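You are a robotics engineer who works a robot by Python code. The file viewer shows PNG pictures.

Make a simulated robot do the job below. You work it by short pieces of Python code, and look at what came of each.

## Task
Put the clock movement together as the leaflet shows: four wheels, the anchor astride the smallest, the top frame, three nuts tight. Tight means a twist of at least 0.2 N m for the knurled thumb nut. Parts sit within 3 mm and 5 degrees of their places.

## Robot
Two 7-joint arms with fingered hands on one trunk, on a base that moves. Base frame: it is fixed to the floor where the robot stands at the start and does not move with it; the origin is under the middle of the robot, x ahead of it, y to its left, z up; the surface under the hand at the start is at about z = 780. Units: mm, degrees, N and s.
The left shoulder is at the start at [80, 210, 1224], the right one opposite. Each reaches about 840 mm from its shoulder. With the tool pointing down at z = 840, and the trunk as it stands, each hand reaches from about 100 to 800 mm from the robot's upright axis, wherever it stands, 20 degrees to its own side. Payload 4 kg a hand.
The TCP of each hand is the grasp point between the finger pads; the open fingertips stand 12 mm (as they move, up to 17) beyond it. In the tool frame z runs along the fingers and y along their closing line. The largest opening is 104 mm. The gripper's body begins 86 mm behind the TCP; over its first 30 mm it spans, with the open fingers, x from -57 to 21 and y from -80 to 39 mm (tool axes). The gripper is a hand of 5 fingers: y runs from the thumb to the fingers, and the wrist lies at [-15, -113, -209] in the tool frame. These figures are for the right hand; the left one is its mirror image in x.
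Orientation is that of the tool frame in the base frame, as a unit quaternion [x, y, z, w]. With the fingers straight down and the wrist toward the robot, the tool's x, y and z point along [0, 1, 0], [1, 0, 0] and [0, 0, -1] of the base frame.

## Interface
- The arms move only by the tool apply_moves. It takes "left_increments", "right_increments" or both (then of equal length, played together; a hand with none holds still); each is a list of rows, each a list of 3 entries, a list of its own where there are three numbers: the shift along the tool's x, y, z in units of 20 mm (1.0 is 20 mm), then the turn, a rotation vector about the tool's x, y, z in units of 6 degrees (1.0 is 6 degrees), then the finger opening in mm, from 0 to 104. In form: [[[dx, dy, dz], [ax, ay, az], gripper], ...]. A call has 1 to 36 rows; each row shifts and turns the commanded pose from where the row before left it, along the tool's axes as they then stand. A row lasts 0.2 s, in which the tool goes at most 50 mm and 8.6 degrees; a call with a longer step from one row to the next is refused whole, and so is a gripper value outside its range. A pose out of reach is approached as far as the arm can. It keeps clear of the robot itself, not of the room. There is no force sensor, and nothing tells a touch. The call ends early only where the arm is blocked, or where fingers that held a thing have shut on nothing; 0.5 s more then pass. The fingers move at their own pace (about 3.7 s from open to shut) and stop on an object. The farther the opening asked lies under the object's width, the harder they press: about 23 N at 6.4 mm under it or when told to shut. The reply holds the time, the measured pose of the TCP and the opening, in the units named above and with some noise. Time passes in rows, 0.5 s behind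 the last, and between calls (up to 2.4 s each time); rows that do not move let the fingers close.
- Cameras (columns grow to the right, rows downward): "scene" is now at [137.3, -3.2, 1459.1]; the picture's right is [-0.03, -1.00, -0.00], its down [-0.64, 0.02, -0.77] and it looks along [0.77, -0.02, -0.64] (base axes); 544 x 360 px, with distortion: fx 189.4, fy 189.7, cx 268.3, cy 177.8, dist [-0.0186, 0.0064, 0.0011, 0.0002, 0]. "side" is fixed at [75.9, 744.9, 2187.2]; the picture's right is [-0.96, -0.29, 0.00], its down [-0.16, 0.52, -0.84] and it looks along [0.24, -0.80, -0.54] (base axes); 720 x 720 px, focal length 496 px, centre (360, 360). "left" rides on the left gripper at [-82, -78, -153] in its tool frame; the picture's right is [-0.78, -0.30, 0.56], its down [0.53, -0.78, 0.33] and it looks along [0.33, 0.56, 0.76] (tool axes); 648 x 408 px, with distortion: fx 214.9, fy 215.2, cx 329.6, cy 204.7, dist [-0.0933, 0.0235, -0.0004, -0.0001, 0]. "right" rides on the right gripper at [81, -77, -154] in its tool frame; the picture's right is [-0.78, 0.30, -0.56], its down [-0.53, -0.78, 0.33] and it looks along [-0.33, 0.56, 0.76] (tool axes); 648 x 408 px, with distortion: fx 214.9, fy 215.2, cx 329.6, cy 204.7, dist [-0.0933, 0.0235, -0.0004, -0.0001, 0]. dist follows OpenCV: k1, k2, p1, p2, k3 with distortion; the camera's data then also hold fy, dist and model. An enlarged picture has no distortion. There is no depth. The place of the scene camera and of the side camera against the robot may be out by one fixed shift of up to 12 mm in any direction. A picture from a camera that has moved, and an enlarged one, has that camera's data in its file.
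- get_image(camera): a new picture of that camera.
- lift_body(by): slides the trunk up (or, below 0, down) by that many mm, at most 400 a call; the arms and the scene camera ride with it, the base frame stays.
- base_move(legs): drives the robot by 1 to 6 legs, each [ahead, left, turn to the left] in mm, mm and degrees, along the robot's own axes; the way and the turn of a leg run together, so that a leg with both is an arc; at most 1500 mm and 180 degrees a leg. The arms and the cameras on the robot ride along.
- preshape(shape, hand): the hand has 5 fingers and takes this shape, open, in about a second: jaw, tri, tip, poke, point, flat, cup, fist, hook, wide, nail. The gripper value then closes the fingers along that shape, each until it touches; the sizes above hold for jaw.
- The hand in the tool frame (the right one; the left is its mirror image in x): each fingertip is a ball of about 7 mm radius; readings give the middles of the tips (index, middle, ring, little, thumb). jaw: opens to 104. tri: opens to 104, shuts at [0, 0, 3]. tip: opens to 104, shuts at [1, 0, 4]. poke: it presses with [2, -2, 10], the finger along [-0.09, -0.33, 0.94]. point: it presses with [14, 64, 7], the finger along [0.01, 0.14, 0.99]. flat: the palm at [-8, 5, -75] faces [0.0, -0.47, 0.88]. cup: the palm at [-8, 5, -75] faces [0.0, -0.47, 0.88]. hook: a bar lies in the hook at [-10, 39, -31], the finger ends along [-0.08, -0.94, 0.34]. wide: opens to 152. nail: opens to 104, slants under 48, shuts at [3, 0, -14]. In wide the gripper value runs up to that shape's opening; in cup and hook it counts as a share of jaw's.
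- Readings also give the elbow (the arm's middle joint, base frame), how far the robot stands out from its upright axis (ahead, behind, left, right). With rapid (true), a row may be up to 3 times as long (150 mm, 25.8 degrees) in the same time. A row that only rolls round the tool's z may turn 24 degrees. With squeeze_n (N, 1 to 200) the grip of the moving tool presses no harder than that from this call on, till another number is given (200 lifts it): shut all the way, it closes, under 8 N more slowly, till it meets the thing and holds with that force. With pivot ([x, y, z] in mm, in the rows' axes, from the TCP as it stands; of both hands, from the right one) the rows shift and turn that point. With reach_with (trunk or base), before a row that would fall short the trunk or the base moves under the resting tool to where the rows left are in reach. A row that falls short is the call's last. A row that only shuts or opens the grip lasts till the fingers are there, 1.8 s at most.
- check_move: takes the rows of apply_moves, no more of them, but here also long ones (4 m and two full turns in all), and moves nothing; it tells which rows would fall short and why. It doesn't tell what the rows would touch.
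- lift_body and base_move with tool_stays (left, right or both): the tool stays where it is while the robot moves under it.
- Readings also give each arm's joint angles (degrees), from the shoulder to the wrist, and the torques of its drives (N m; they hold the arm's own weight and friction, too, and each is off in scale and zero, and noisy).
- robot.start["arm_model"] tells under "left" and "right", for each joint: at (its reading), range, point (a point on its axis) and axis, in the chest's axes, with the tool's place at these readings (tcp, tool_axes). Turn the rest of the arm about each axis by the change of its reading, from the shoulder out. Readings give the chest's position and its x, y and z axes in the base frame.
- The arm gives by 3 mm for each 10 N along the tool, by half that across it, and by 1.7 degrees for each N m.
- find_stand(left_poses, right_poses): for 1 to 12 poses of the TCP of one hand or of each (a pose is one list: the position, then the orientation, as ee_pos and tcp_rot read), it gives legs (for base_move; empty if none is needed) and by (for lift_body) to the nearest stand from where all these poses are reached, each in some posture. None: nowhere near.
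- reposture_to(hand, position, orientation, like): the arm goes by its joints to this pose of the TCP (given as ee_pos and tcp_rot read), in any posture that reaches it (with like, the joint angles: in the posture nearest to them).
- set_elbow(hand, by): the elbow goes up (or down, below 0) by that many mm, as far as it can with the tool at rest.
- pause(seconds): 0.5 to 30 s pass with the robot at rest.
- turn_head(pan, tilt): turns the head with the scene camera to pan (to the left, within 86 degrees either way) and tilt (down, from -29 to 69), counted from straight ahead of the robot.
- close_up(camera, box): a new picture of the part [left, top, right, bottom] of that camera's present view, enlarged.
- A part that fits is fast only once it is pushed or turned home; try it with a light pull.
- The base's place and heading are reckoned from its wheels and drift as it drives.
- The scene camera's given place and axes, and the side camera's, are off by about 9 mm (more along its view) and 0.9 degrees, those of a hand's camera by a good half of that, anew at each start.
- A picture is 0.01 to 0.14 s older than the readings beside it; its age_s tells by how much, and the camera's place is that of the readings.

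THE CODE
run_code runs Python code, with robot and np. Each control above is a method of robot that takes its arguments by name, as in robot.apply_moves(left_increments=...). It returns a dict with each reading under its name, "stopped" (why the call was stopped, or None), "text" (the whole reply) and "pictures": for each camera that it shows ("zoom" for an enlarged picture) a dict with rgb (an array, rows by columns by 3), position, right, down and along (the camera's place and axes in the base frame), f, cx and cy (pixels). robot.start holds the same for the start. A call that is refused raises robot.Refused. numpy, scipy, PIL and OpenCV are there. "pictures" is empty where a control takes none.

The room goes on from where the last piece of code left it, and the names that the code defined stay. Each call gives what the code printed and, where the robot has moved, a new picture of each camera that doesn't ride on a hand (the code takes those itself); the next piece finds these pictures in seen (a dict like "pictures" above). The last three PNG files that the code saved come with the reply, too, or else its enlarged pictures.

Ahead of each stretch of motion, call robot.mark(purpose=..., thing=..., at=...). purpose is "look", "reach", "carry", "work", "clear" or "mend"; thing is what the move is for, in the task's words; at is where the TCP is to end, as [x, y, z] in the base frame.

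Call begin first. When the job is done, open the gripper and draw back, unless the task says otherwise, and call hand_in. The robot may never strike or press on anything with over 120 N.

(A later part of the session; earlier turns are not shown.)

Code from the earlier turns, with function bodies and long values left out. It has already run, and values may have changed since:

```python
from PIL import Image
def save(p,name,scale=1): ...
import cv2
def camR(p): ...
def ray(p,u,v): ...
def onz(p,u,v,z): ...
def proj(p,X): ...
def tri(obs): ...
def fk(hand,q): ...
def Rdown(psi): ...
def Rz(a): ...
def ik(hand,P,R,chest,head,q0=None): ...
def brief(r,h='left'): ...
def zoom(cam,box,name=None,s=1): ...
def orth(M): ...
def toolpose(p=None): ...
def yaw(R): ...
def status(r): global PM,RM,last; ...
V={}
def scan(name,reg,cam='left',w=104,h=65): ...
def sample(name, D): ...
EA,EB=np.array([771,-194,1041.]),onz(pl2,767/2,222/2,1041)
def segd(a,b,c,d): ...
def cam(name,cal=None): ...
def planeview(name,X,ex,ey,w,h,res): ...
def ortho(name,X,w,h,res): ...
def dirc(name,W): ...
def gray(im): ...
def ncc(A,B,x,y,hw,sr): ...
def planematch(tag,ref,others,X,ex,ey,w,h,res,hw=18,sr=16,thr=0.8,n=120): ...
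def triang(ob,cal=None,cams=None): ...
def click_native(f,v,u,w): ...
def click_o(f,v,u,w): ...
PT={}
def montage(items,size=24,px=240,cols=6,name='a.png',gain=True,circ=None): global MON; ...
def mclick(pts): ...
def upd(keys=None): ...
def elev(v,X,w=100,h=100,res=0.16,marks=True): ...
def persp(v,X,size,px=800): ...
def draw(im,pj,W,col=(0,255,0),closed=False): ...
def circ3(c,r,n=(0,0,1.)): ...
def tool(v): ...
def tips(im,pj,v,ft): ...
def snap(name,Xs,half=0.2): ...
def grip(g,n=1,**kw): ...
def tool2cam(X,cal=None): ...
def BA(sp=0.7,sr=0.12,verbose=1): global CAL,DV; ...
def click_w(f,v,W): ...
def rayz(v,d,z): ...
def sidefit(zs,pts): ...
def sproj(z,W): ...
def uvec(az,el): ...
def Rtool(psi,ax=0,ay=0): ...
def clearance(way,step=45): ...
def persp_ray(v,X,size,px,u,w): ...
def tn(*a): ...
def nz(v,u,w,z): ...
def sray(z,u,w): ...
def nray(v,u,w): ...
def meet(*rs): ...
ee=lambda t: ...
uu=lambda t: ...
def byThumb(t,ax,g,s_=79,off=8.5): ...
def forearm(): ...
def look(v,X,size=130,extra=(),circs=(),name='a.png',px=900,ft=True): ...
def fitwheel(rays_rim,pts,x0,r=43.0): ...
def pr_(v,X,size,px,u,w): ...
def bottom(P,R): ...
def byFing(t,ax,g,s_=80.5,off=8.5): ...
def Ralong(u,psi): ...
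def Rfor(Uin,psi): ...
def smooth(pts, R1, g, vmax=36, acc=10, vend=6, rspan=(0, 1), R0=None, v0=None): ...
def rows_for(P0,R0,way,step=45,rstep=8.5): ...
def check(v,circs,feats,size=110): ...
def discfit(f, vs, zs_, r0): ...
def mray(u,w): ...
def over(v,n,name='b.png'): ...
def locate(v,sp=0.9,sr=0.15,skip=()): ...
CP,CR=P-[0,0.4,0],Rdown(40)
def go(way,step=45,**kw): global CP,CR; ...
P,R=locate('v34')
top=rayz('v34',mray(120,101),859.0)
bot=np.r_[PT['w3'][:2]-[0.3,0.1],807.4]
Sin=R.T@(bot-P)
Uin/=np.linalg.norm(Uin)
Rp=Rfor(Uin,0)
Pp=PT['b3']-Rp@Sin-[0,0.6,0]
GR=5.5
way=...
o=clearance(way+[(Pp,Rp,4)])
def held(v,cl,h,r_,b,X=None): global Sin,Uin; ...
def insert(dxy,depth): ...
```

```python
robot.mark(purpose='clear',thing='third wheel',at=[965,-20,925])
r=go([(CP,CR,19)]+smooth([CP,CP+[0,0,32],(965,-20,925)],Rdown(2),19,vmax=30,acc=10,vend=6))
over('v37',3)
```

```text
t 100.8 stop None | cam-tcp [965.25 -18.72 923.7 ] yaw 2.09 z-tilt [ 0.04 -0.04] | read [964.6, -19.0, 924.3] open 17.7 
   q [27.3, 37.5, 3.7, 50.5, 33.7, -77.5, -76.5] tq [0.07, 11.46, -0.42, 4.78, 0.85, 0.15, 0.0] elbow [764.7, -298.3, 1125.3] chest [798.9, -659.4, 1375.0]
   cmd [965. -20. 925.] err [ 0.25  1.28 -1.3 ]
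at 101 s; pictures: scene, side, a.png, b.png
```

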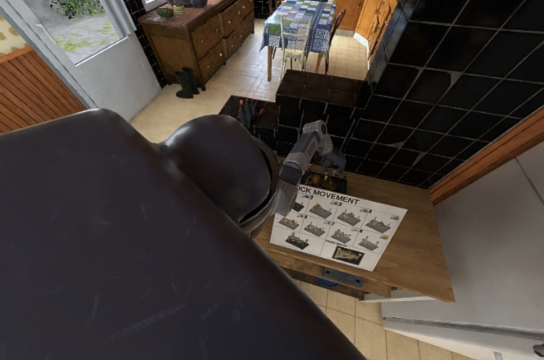

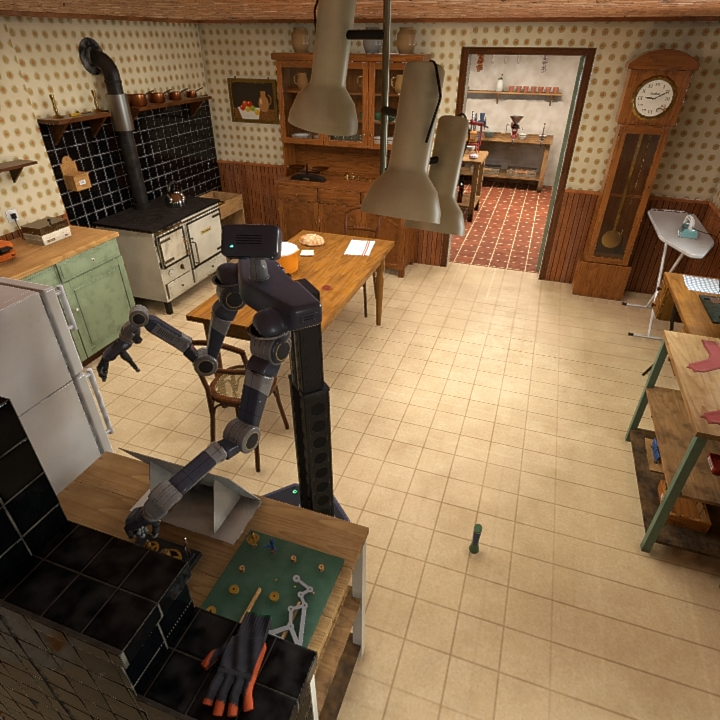

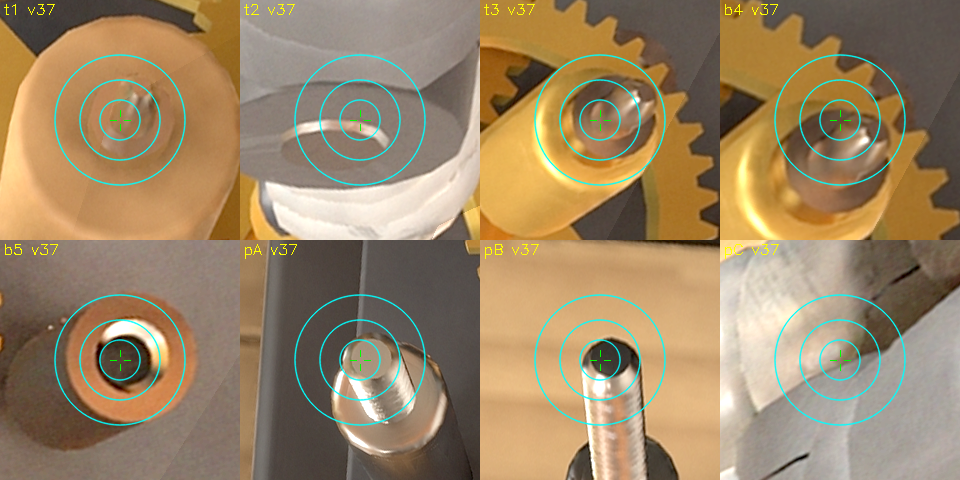

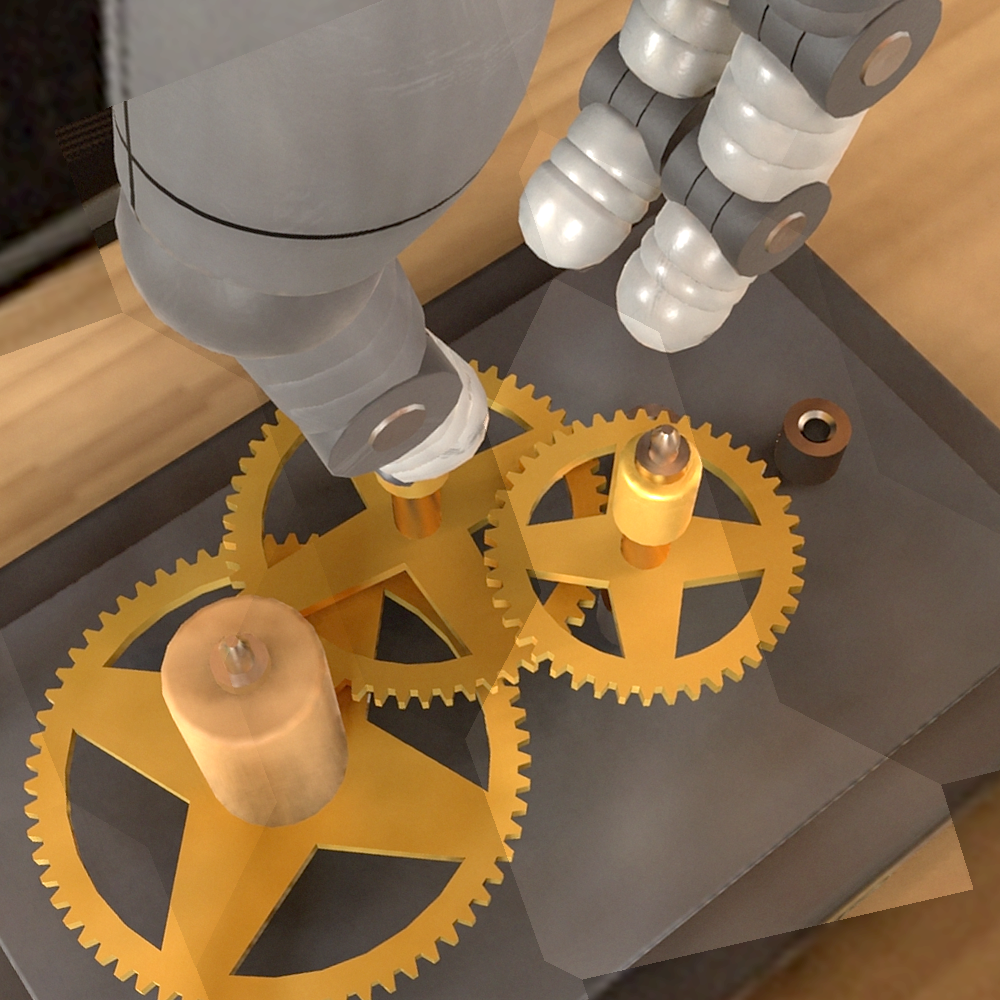

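```python
mclick([(131,118),(612,118),(132,357),(370,353),(613,358)]);locate('v37')
Rg=Rdown(8);G=np.r_[PT['esc'][:2],849.8]-Rg@[-0.6,1.6,0]-[0,0.5,0]
way=smooth([CP,(830,-32,932),(730,-85,925),G+[2,18,55],G+[0,0,32],G],Rg,26,vmax=42,acc=12,vend=5,rspan=(0.3,0.85))
o=clearance(way)
robot.mark(purpose='reach',thing='smallest wheel',at=G.tolist())
r=go(way)
look('v38',G-[0,0,10],110,circs=[(PT['esc'],4),(np.r_[PT['esc'][:2],830.5],20.8)],extra=[PT['anch'],PT['pA'],PT['pC']],px=1000,name='b.png')
montage([(f,'v38') for f in ('esc','anch','pA','pB','pC','b5','t1','t3')],px=240,cols=4,circ=[2,4,6.5])
```

```text
locate v37 [0.03 0.12 0.14] [-0.52 -0.69  0.32] {'pA': 1.4, 'pB': 0.5, 'b5': 0.8, 't1': 1.1, 't3': 1.1}
12 rows; min forearm 84 min cam 89 max ik err 0 min elbow angle 51
t 104.3 stop None | cam-tcp [ 693.24 -149.01  849.81] yaw 8.17 z-tilt [-0.1  -0.04] | read [693.8, -148.0, 849.5] open 23.7 
   q [58.5, 10.1, 13.6, 73.0, 32.8, -94.5, -108.0] tq [-0.37, 6.32, -0.88, 4.2, 0.8, -0.15, 0.02] elbow [708.6, -418.0, 1077.2] chest [799.0, -661.6, 1375.8]
   cmd [ 693.49 -151.2   849.8 ] err [-0.25  2.19  0.01]
at 104 s; pictures: scene, side, b.png, a.png
```

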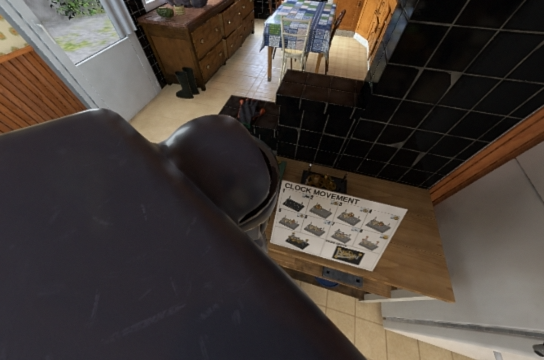

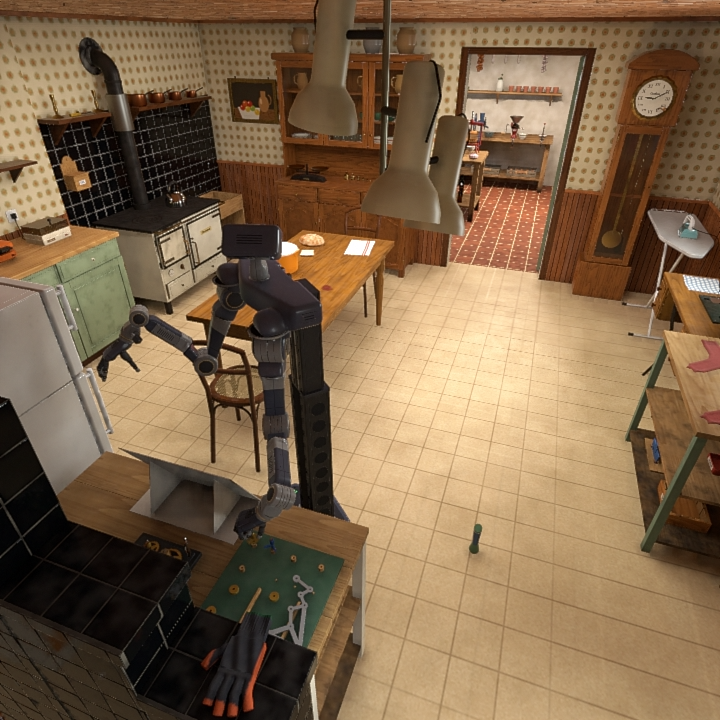

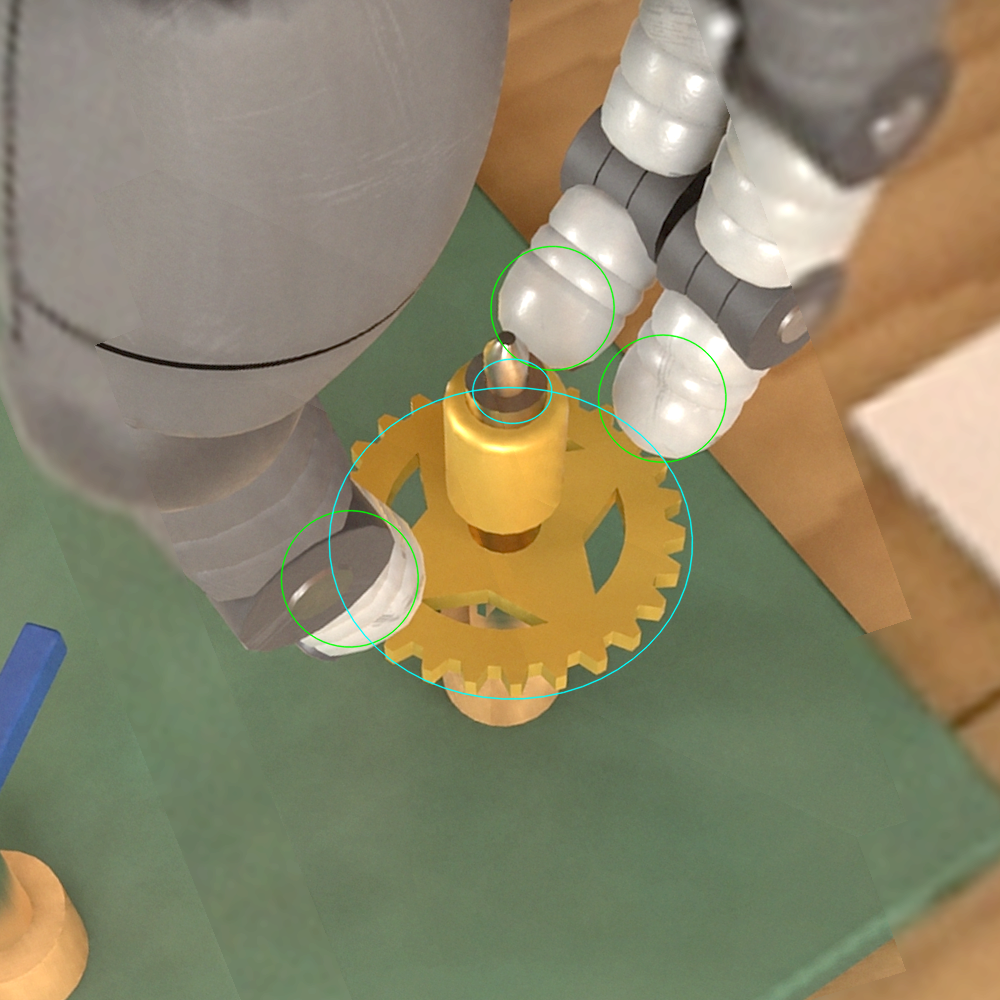

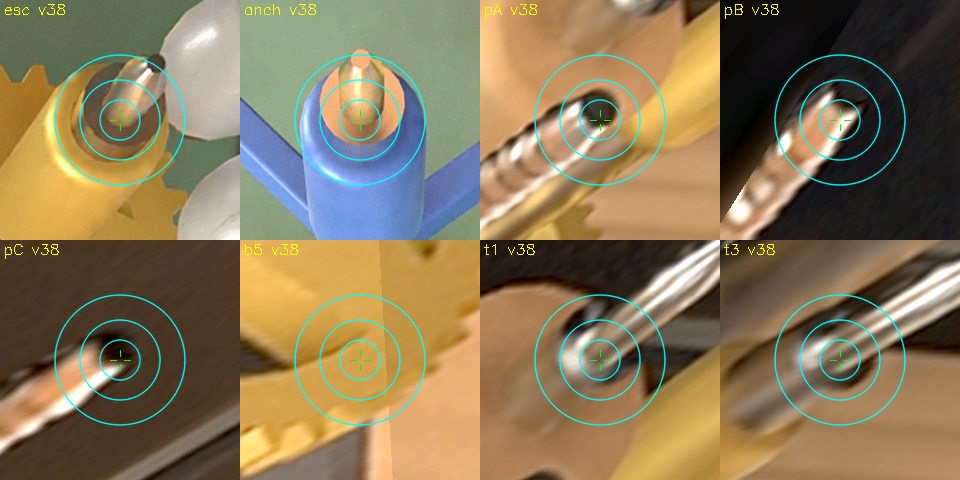

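```python
mclick([(123,107),(361,104),(600,108),(846,106),(116,352)]);P,R=locate('v38');print(R.T@(PT['esc']-P))
GR=5.0;r=grip(GR,1)
look('v39',G-[0,0,10],110,circs=[(PT['esc'],4),(np.r_[PT['esc'][:2],830.5],20.8)],extra=[PT['anch'],PT['pA'],PT['pC']],px=1000,name='b.png')
montage([(f,'v39') for f in ('esc','anch','pA','pB','pC')],px=240,cols=5,circ=[2,4,6.5])
```

```text
locate v38 [-0.05 -0.11  0.01] [-0.4  -1.1  -0.34] {'anch': 0.8, 'esc': 0.9, 'pA': 0.9, 'pB': 0.5, 'pC': 0.2}
[-1.12  1.9  -9.27]
t 105.4 stop None | cam-tcp [ 693.22 -148.91  849.7 ] yaw 8.16 z-tilt [-0.11 -0.04] | read [693.7, -147.9, 849.4] open 5.9 
   q [58.5, 10.1, 13.6, 73.0, 32.8, -94.5, -108.0] tq [-0.22, 5.94, -0.79, 4.23, 0.92, -0.13, -0.02] elbow [708.6, -418.0, 1077.2] chest [799.0, -661.5, 1375.8]
   tips [[-9.6, 9.3, 3.3], [9.3, 9.2, 5.2], [25.0, -6.8, -57.2], [35.6, -7.7, -63.9], [0.1, -10.4, 2.9]]
at 105 s; pictures: scene, side, b.png, a.png
```

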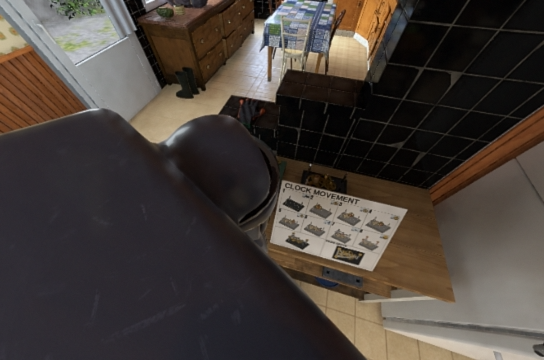

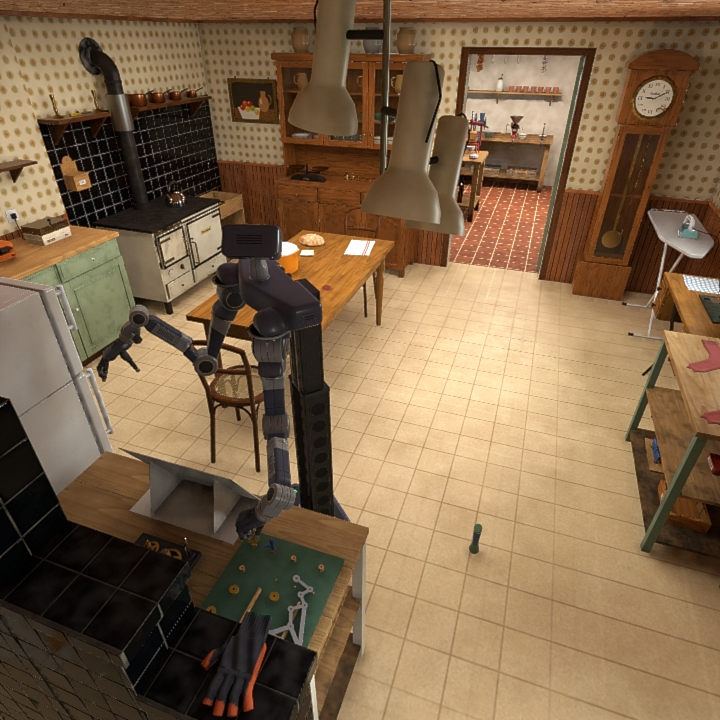

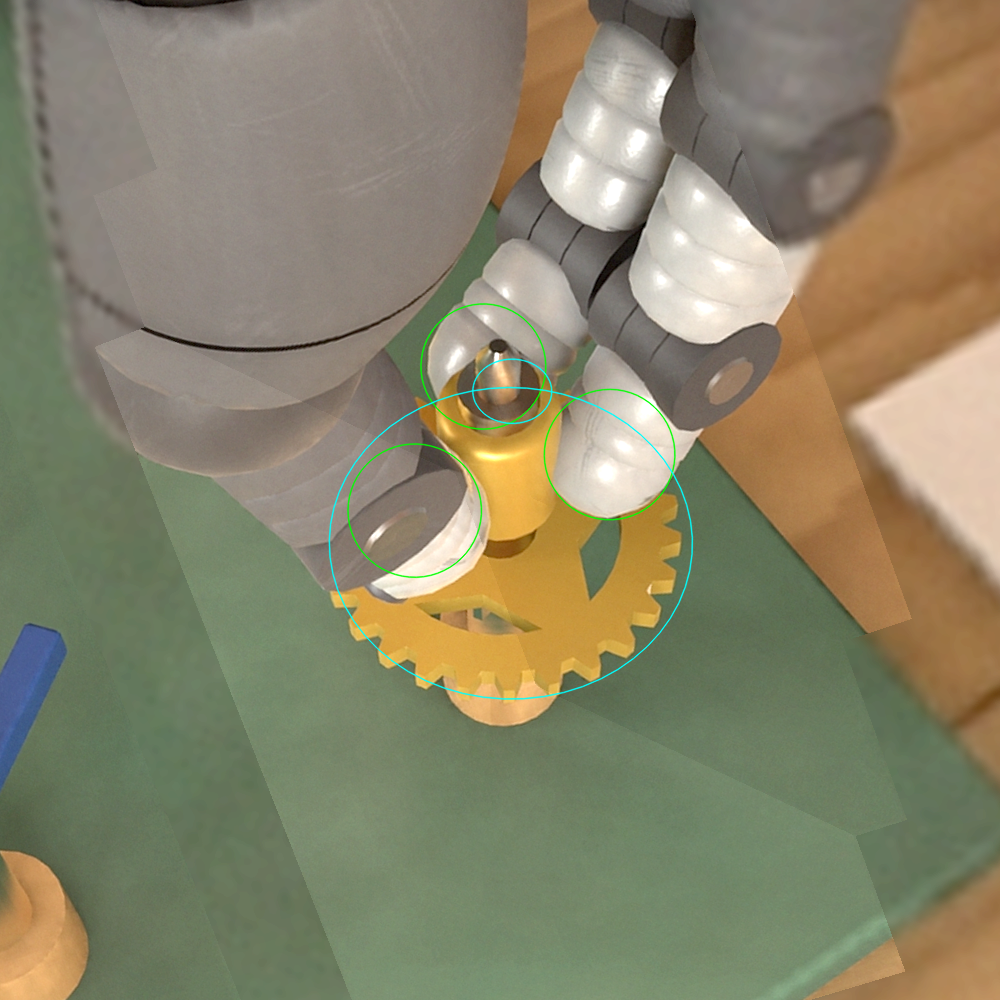

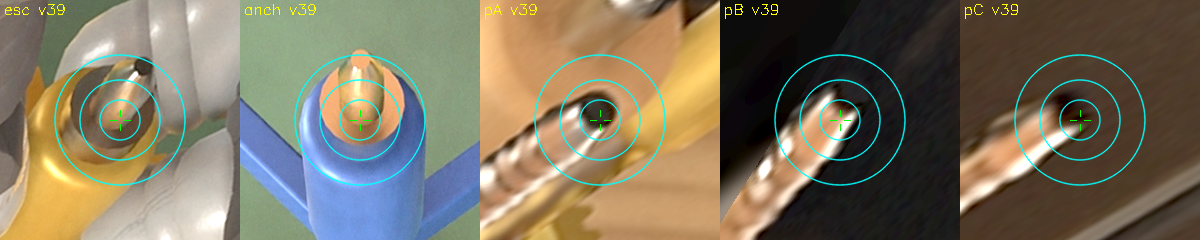

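```python
mclick([(361,104),(600,108),(846,106),(1076,112)]);P,R=locate('v39')
top=rayz('v39',mray(110,107),858.8);bot=np.r_[PT['esc'][:2],807.2]
Sin=R.T@(bot-P);Uin=R.T@(top-bot);Uin/=np.linalg.norm(Uin);print(Sin,Uin,R.T@(top-P))
Rp=Rfor(Uin,2);Pp=PT['b4']-Rp@Sin-[-0.3,0.6,0]
way=smooth([CP,CP+[0,0,16],CP+[0,0,28],CP+[8,35,62],(745,-60,930),(835,-12,960),Pp+[-45,0,97],Pp+[0,1,62],Pp+[0,0,16]],Rp,GR,vmax=30,acc=5,vend=3,rspan=(0.1,0.7))
o=clearance(way+[(Pp,Rp,4)])
if max(a[2] for a in o)==0 and min(a[0] for a in o)>62 and min(a[3] for a in o)>12:
    robot.mark(purpose='carry',thing='smallest wheel',at=Pp.tolist())
    r=go(way);print(forearm(),r['left_fingertips'])
    PT['c1']=np.array([1062,-82,808.])
    check('v40',[(23.2,20.8),(51.7,4)],('b5','pC','t1','t2','t3','c1'));save(V['v40'][0],'c.png',2)
```

```text
locate v39 [-0.07 -0.07  0.04] [-0.23 -1.28 -0.05] {'anch': 0.2, 'pA': 0.4, 'pB': 0.6, 'pC': 0.2}
[-0.93  1.95 42.42] [-0.   -0.02 -1.  ] [-1.04  0.75 -9.18]
23 rows; min forearm 100 min cam 108 max ik err 0 min elbow angle 17
t 110.8 stop None | cam-tcp [1011.49   -2.75  875.74] yaw 2.09 z-tilt [-1.29 -0.42] | read [1010.8, -1.8, 877.4] open 4.8 
   q [22.9, 47.7, 4.6, 25.4, 33.6, -62.8, -80.8] tq [-0.02, 13.7, -0.42, 4.94, 0.85, 0.14, 0.01] elbow [796.5, -263.1, 1160.6] chest [800.4, -659.6, 1375.9]
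   cmd [1011.72   -3.44  877.32] err [-0.23  0.69 -1.58]
98 [[-9.1, 9.9, 3.8], [7.6, 8.4, 4.4], [24.8, -6.3, -56.8], [36.6, -7.8, -62.4], [0.1, -12.3, 2.9]]
at 111 s; pictures: scene, side, b.png, a.png, c.png
```

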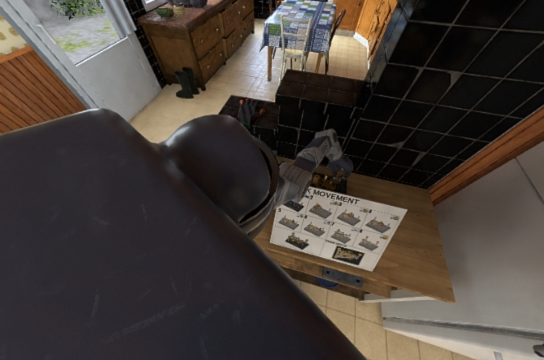

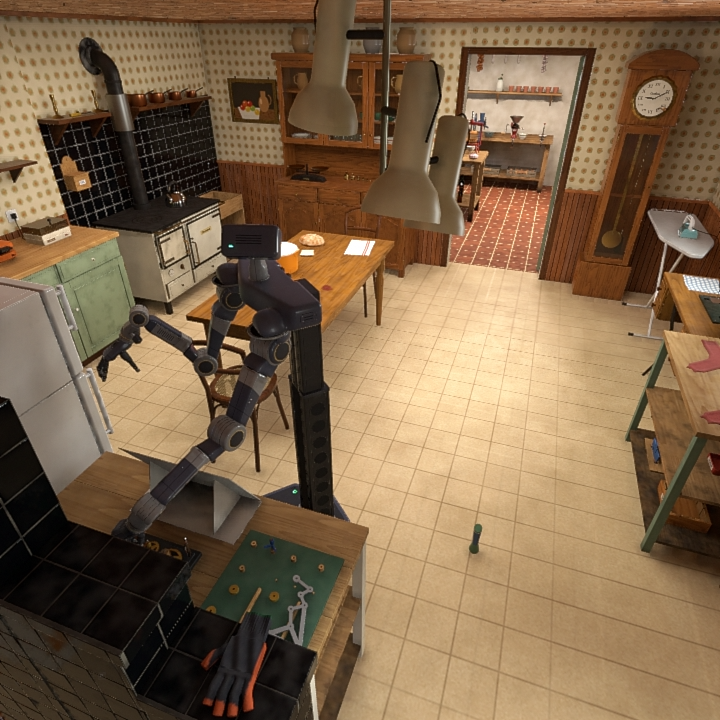

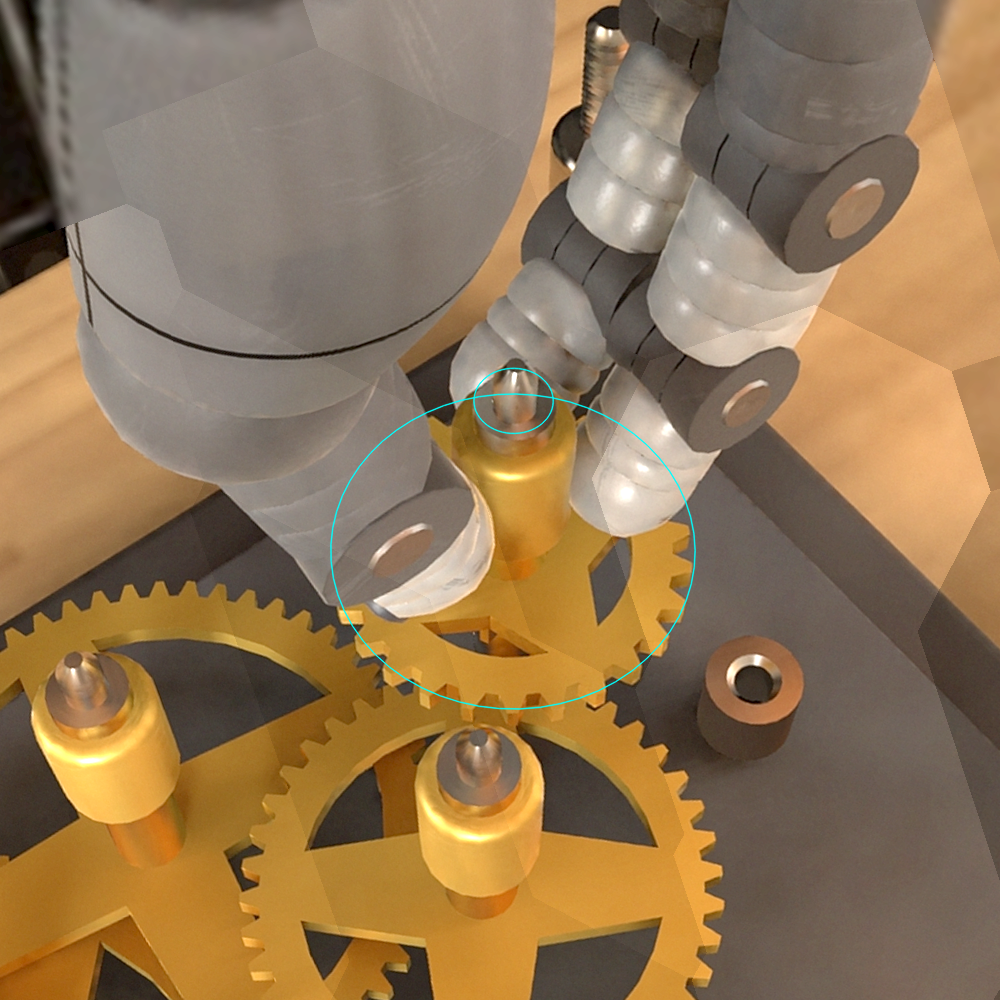

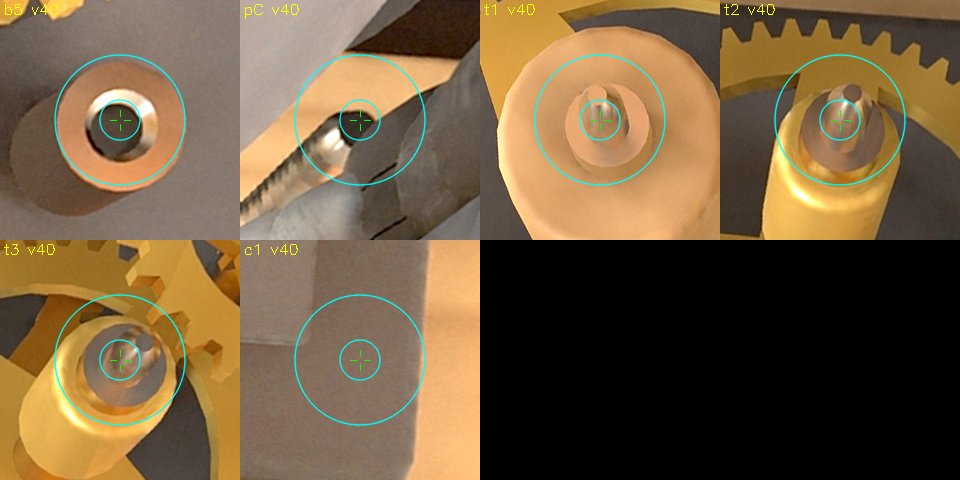

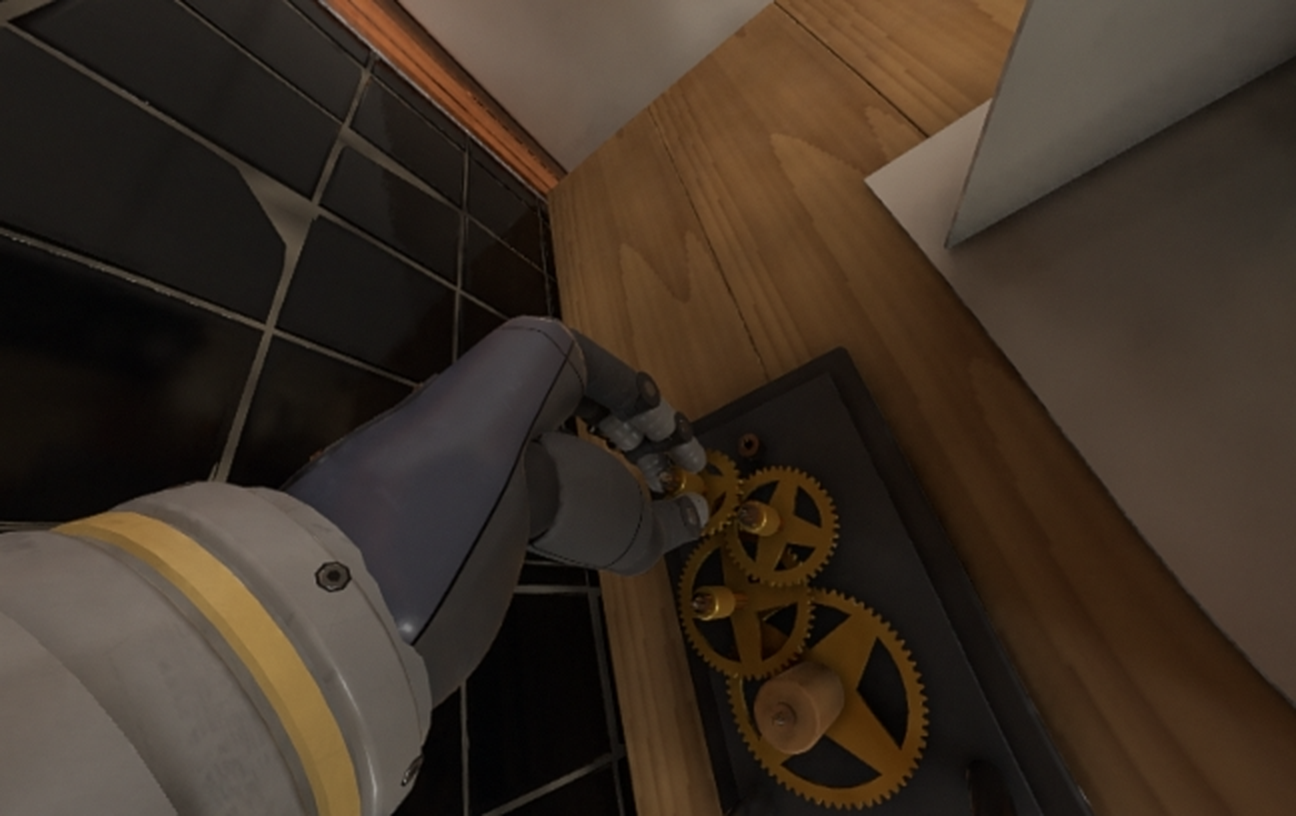

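```python
mclick([(121,125),(357,127),(605,126),(843,131),(125,365)])
tip,u=held('v40',[(688,530),(687,574),(680,612),(662,645),(634,675),(598,696),(556,706),(511,711),(467,707),(426,696),(390,675),(362,648),(343,615),(515,365),(515,409)],23.2,20.8,'b4')
```

```text
locate v40 [ 0.13 -0.03 -0.12] [-0.72  0.05  0.55] {'b5': 0.4, 'pC': 0.7, 't1': 1.5, 't2': 2.6, 't3': 1.7}
[1011.86   -3.35  855.73  181.34   90.83] [ 0.07  0.36  0.07  0.12  0.26  0.16  0.32  0.28  0.19  0.09  0.15  0.12  0.12 -0.18  0.14 -0.02  0.23 -0.12  0.05]
tip [-1.04  0.46  3.67] top [-0.15  0.48 65.36] hand [-0.68  0.94 -0.8 ]
in hand [-0.69  1.43 43.97] [-0.   -0.01 -1.  ] grip point [-0.86  1.13  3.97]
at 111 s; pictures: a.png
```

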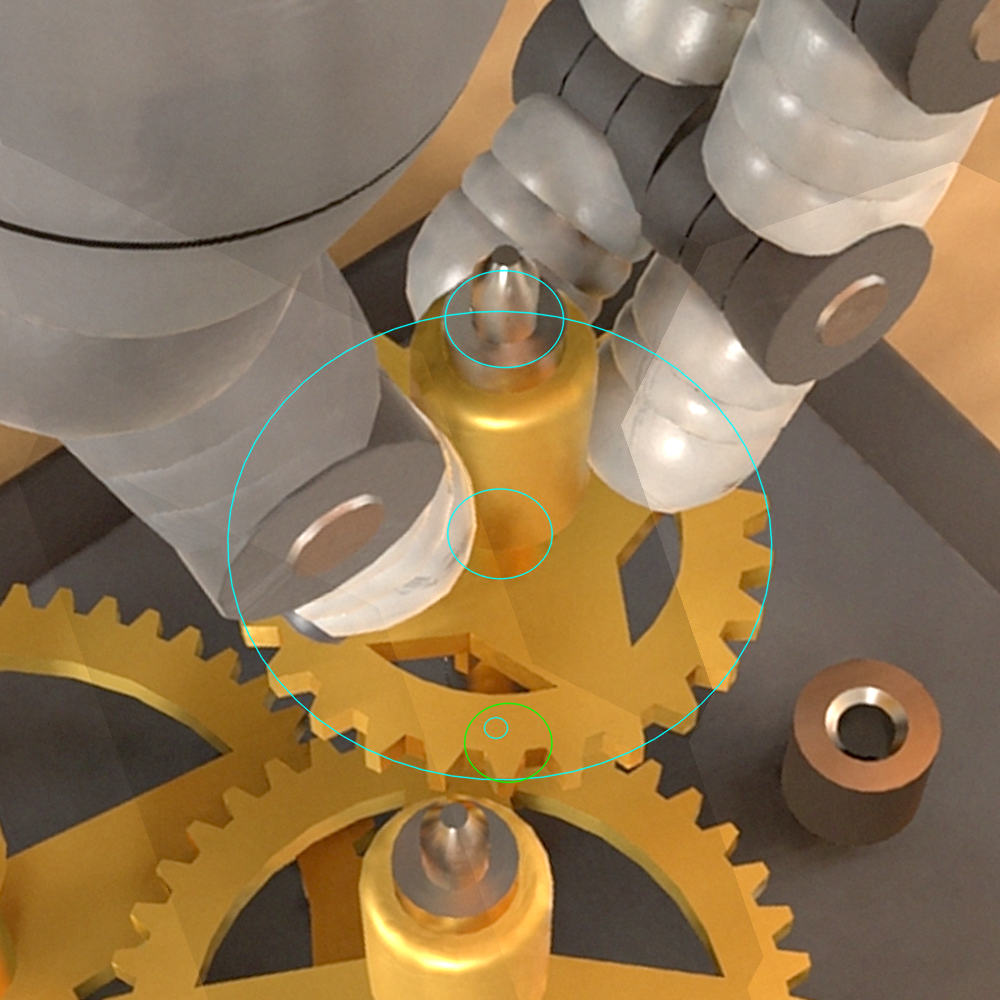

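```python
robot.mark(purpose='carry',thing='smallest wheel',at=(CP+[1,-0.5,-14]).tolist())
insert([1.0,-0.6],14.0)
check('v41',[(23.2,20.8),(51.7,4)],('b5','t1','t2','t3','t4','c1'));print(last['left_fingertips'])
```

```text
t 112.5 stop None | cam-tcp [1012.44   -3.15  867.64] yaw 2.12 z-tilt [-1.36 -0.36] | read [1012.2, -1.6, 868.9] open 4.8 
   q [22.9, 48.7, 4.9, 21.8, 34.1, -60.8, -82.5] tq [-0.03, 14.04, -0.27, 4.93, 0.87, 0.15, -0.02] elbow [795.9, -263.4, 1162.6] chest [800.4, -659.6, 1375.9]
   cmd [1012.72   -4.04  868.82] err [-0.27  0.89 -1.18]
dtq [-0.01  0.34  0.15 -0.01  0.02  0.01 -0.03]
t 113.5 stop None | cam-tcp [1011.57   -3.46  862.98] yaw 2.11 z-tilt [-1.28 -0.4 ] | read [1011.3, -1.8, 862.7] open 4.8 
   q [22.9, 49.1, 5.1, 20.3, 34.3, -59.8, -83.4] tq [-0.15, 13.53, -0.36, 4.9, 0.81, 0.08, 0.03] elbow [798.2, -258.6, 1165.1] chest [800.4, -659.6, 1375.9]
   cmd [1012.72   -4.04  863.32] err [-1.15  0.57 -0.34]
dtq [-0.13 -0.17  0.06 -0.04 -0.04 -0.06  0.02]
[[-9.1, 9.9, 3.8], [7.6, 8.4, 4.4], [24.8, -6.3, -56.8], [36.6, -7.8, -62.4], [0.1, -12.3, 2.9]]
at 113 s; pictures: scene, side, b.png, a.png
```

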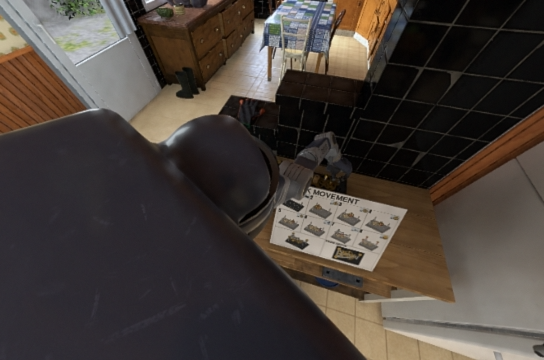

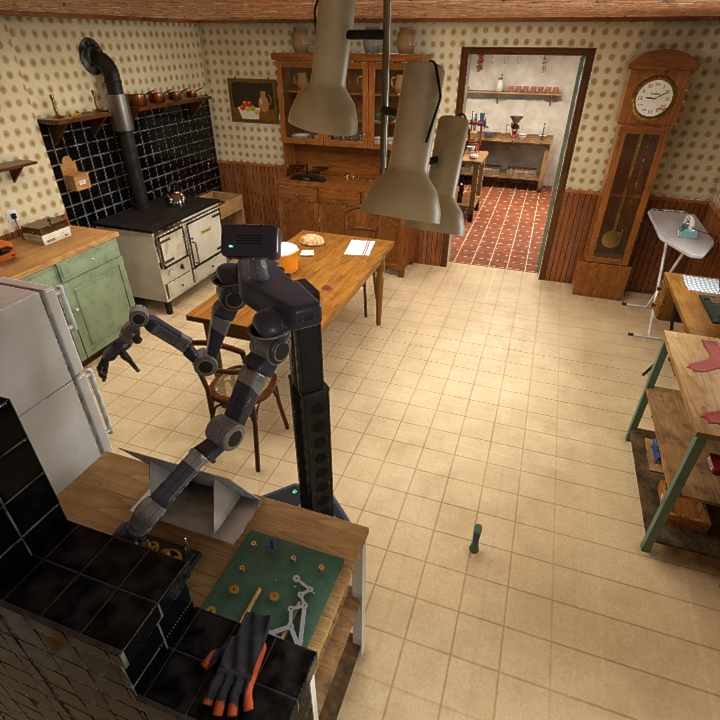

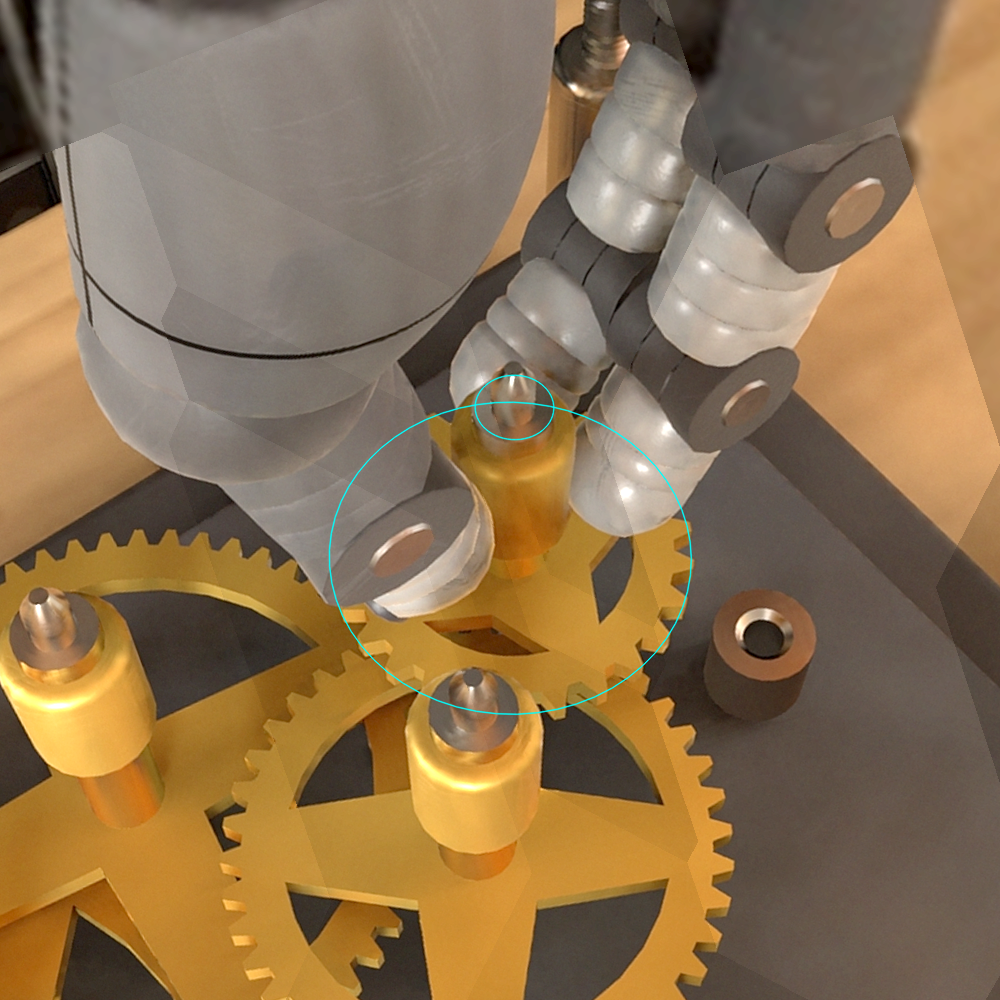

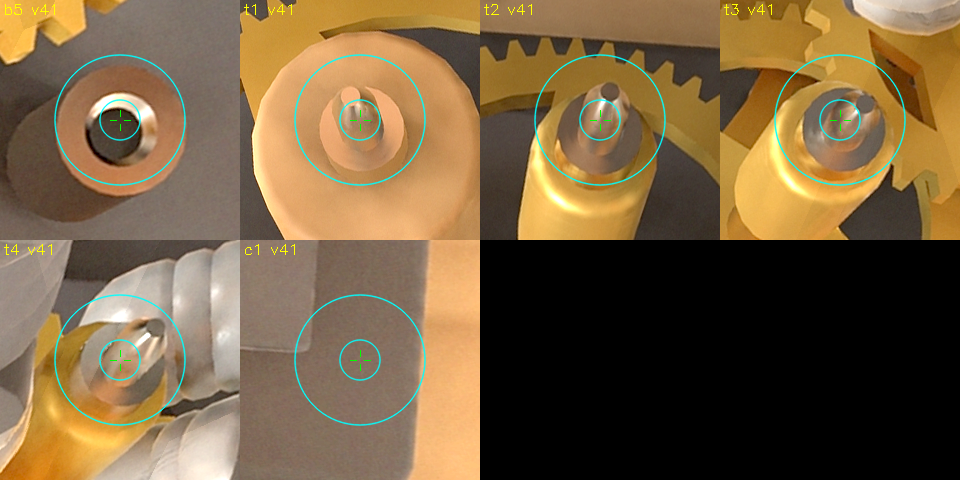

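```python
robot.mark(purpose='clear',thing='smallest wheel',at=[985,-3,925])
r=go([(CP,CR,18)]+smooth([CP,CP+[0,0,32],(985,-3,925)],Rdown(2),18,vmax=30,acc=10,vend=6))
over('v42',4)
ims=[]
for v in ('v5','v20','v38','v2'):
    im=np.ascontiguousarray(ortho(v,np.r_[PT['anch'][:2],831],64,64,0.16));im=(255*(im/255.)**0.6).astype(np.uint8)
    for a in (33,137): cv2.line(im,(200,200),(int(200+190*np.cos(np.radians(a))),int(200-190*np.sin(np.radians(a)))),(255,255,0),1,cv2.LINE_AA)
    ims.append(im)
Image.fromarray(np.hstack(ims)).save('c.png')
for psi in (-48,-42):
    Rg=Rdown(psi);G=np.r_[PT['anch'][:2],849.8]-Rg@[-0.9,1.6,0]-[0,0.8,0]
    way=smooth([CP,(830,-32,932),(700,-95,920),G+[6,10,52],G+[0,0,32],G],Rg,26,vmax=42,acc=12,vend=5,rspan=(0.35,0.9))
    o=clearance(way);print(robot.check_move(left_increments=rows_for(CP,CR,way)[0])['text'])
    print(ik('left',G,Rg,np.array(last['chest position']),43.7,np.array([60,20,0,50,30,-100,-150.]))[:2])
for psi in (5,10,15):
    q,e,pts=ik('left',PT['b5']+[0,0,43],Rdown(psi),np.array(last['chest position']),43.7,np.array(last['left_joint angles']));print(psi,q,segd(pts[3],pts[5],EA,EB))
```

```text
t 116.1 stop None | cam-tcp [983.96  -3.27 923.94] yaw 2.25 z-tilt [ 0.21 -0.36] | read [983.5, -1.3, 924.5] open 19.4 
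   q [25.7, 42.9, 4.8, 42.0, 33.2, -74.3, -77.1] tq [-0.36, 13.21, -0.54, 4.45, 0.8, 0.2, 0.02] elbow [778.7, -280.9, 1142.5] chest [800.2, -659.8, 1375.9]
   cmd [985.  -3. 925.] err [-1.04 -0.27 -1.06]
15 rows; min forearm 88 min cam 92 max ik err 0 min elbow angle 43
every row is in reach
left fingertips at the last pose, as now bent (base frame): [[628.0, -161.0, 845.0], [641.0, -149.0, 846.0], [638.0, -121.0, 906.0], [646.0, -113.0, 912.0], [613.0, -130.0, 847.0]]
(array([  66.83,   30.28,   -0.  ,   46.66,   13.57, -111.43, -157.45]), np.float64(2.991022455544656e-13))
14 rows; min forearm 88 min cam 91 max ik err 0 min elbow angle 43
every row is in reach
left fingertips at the last pose, as now bent (base frame): [[630.0, -161.0, 845.0], [641.0, -148.0, 846.0], [636.0, -120.0, 906.0], [642.0, -111.0, 912.0], [612.0, -132.0, 847.0]]
(array([  68.39,   29.51,    0.  ,   47.77,   16.2 , -110.64, -152.87]), np.float64(1.650654882375984e-12))
5 [ 20.39  43.67   0.    28.01  37.88 -57.08 -76.08] 78.35940170432022
10 [ 19.87  40.96  -0.    32.45  36.01 -55.29 -69.76] 70.56054445549074
15 [ 19.23  38.6   -0.    36.25  33.76 -53.35 -63.28] 64.271658133183
at 116 s; pictures: scene, side, a.png, b.png, c.png
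```

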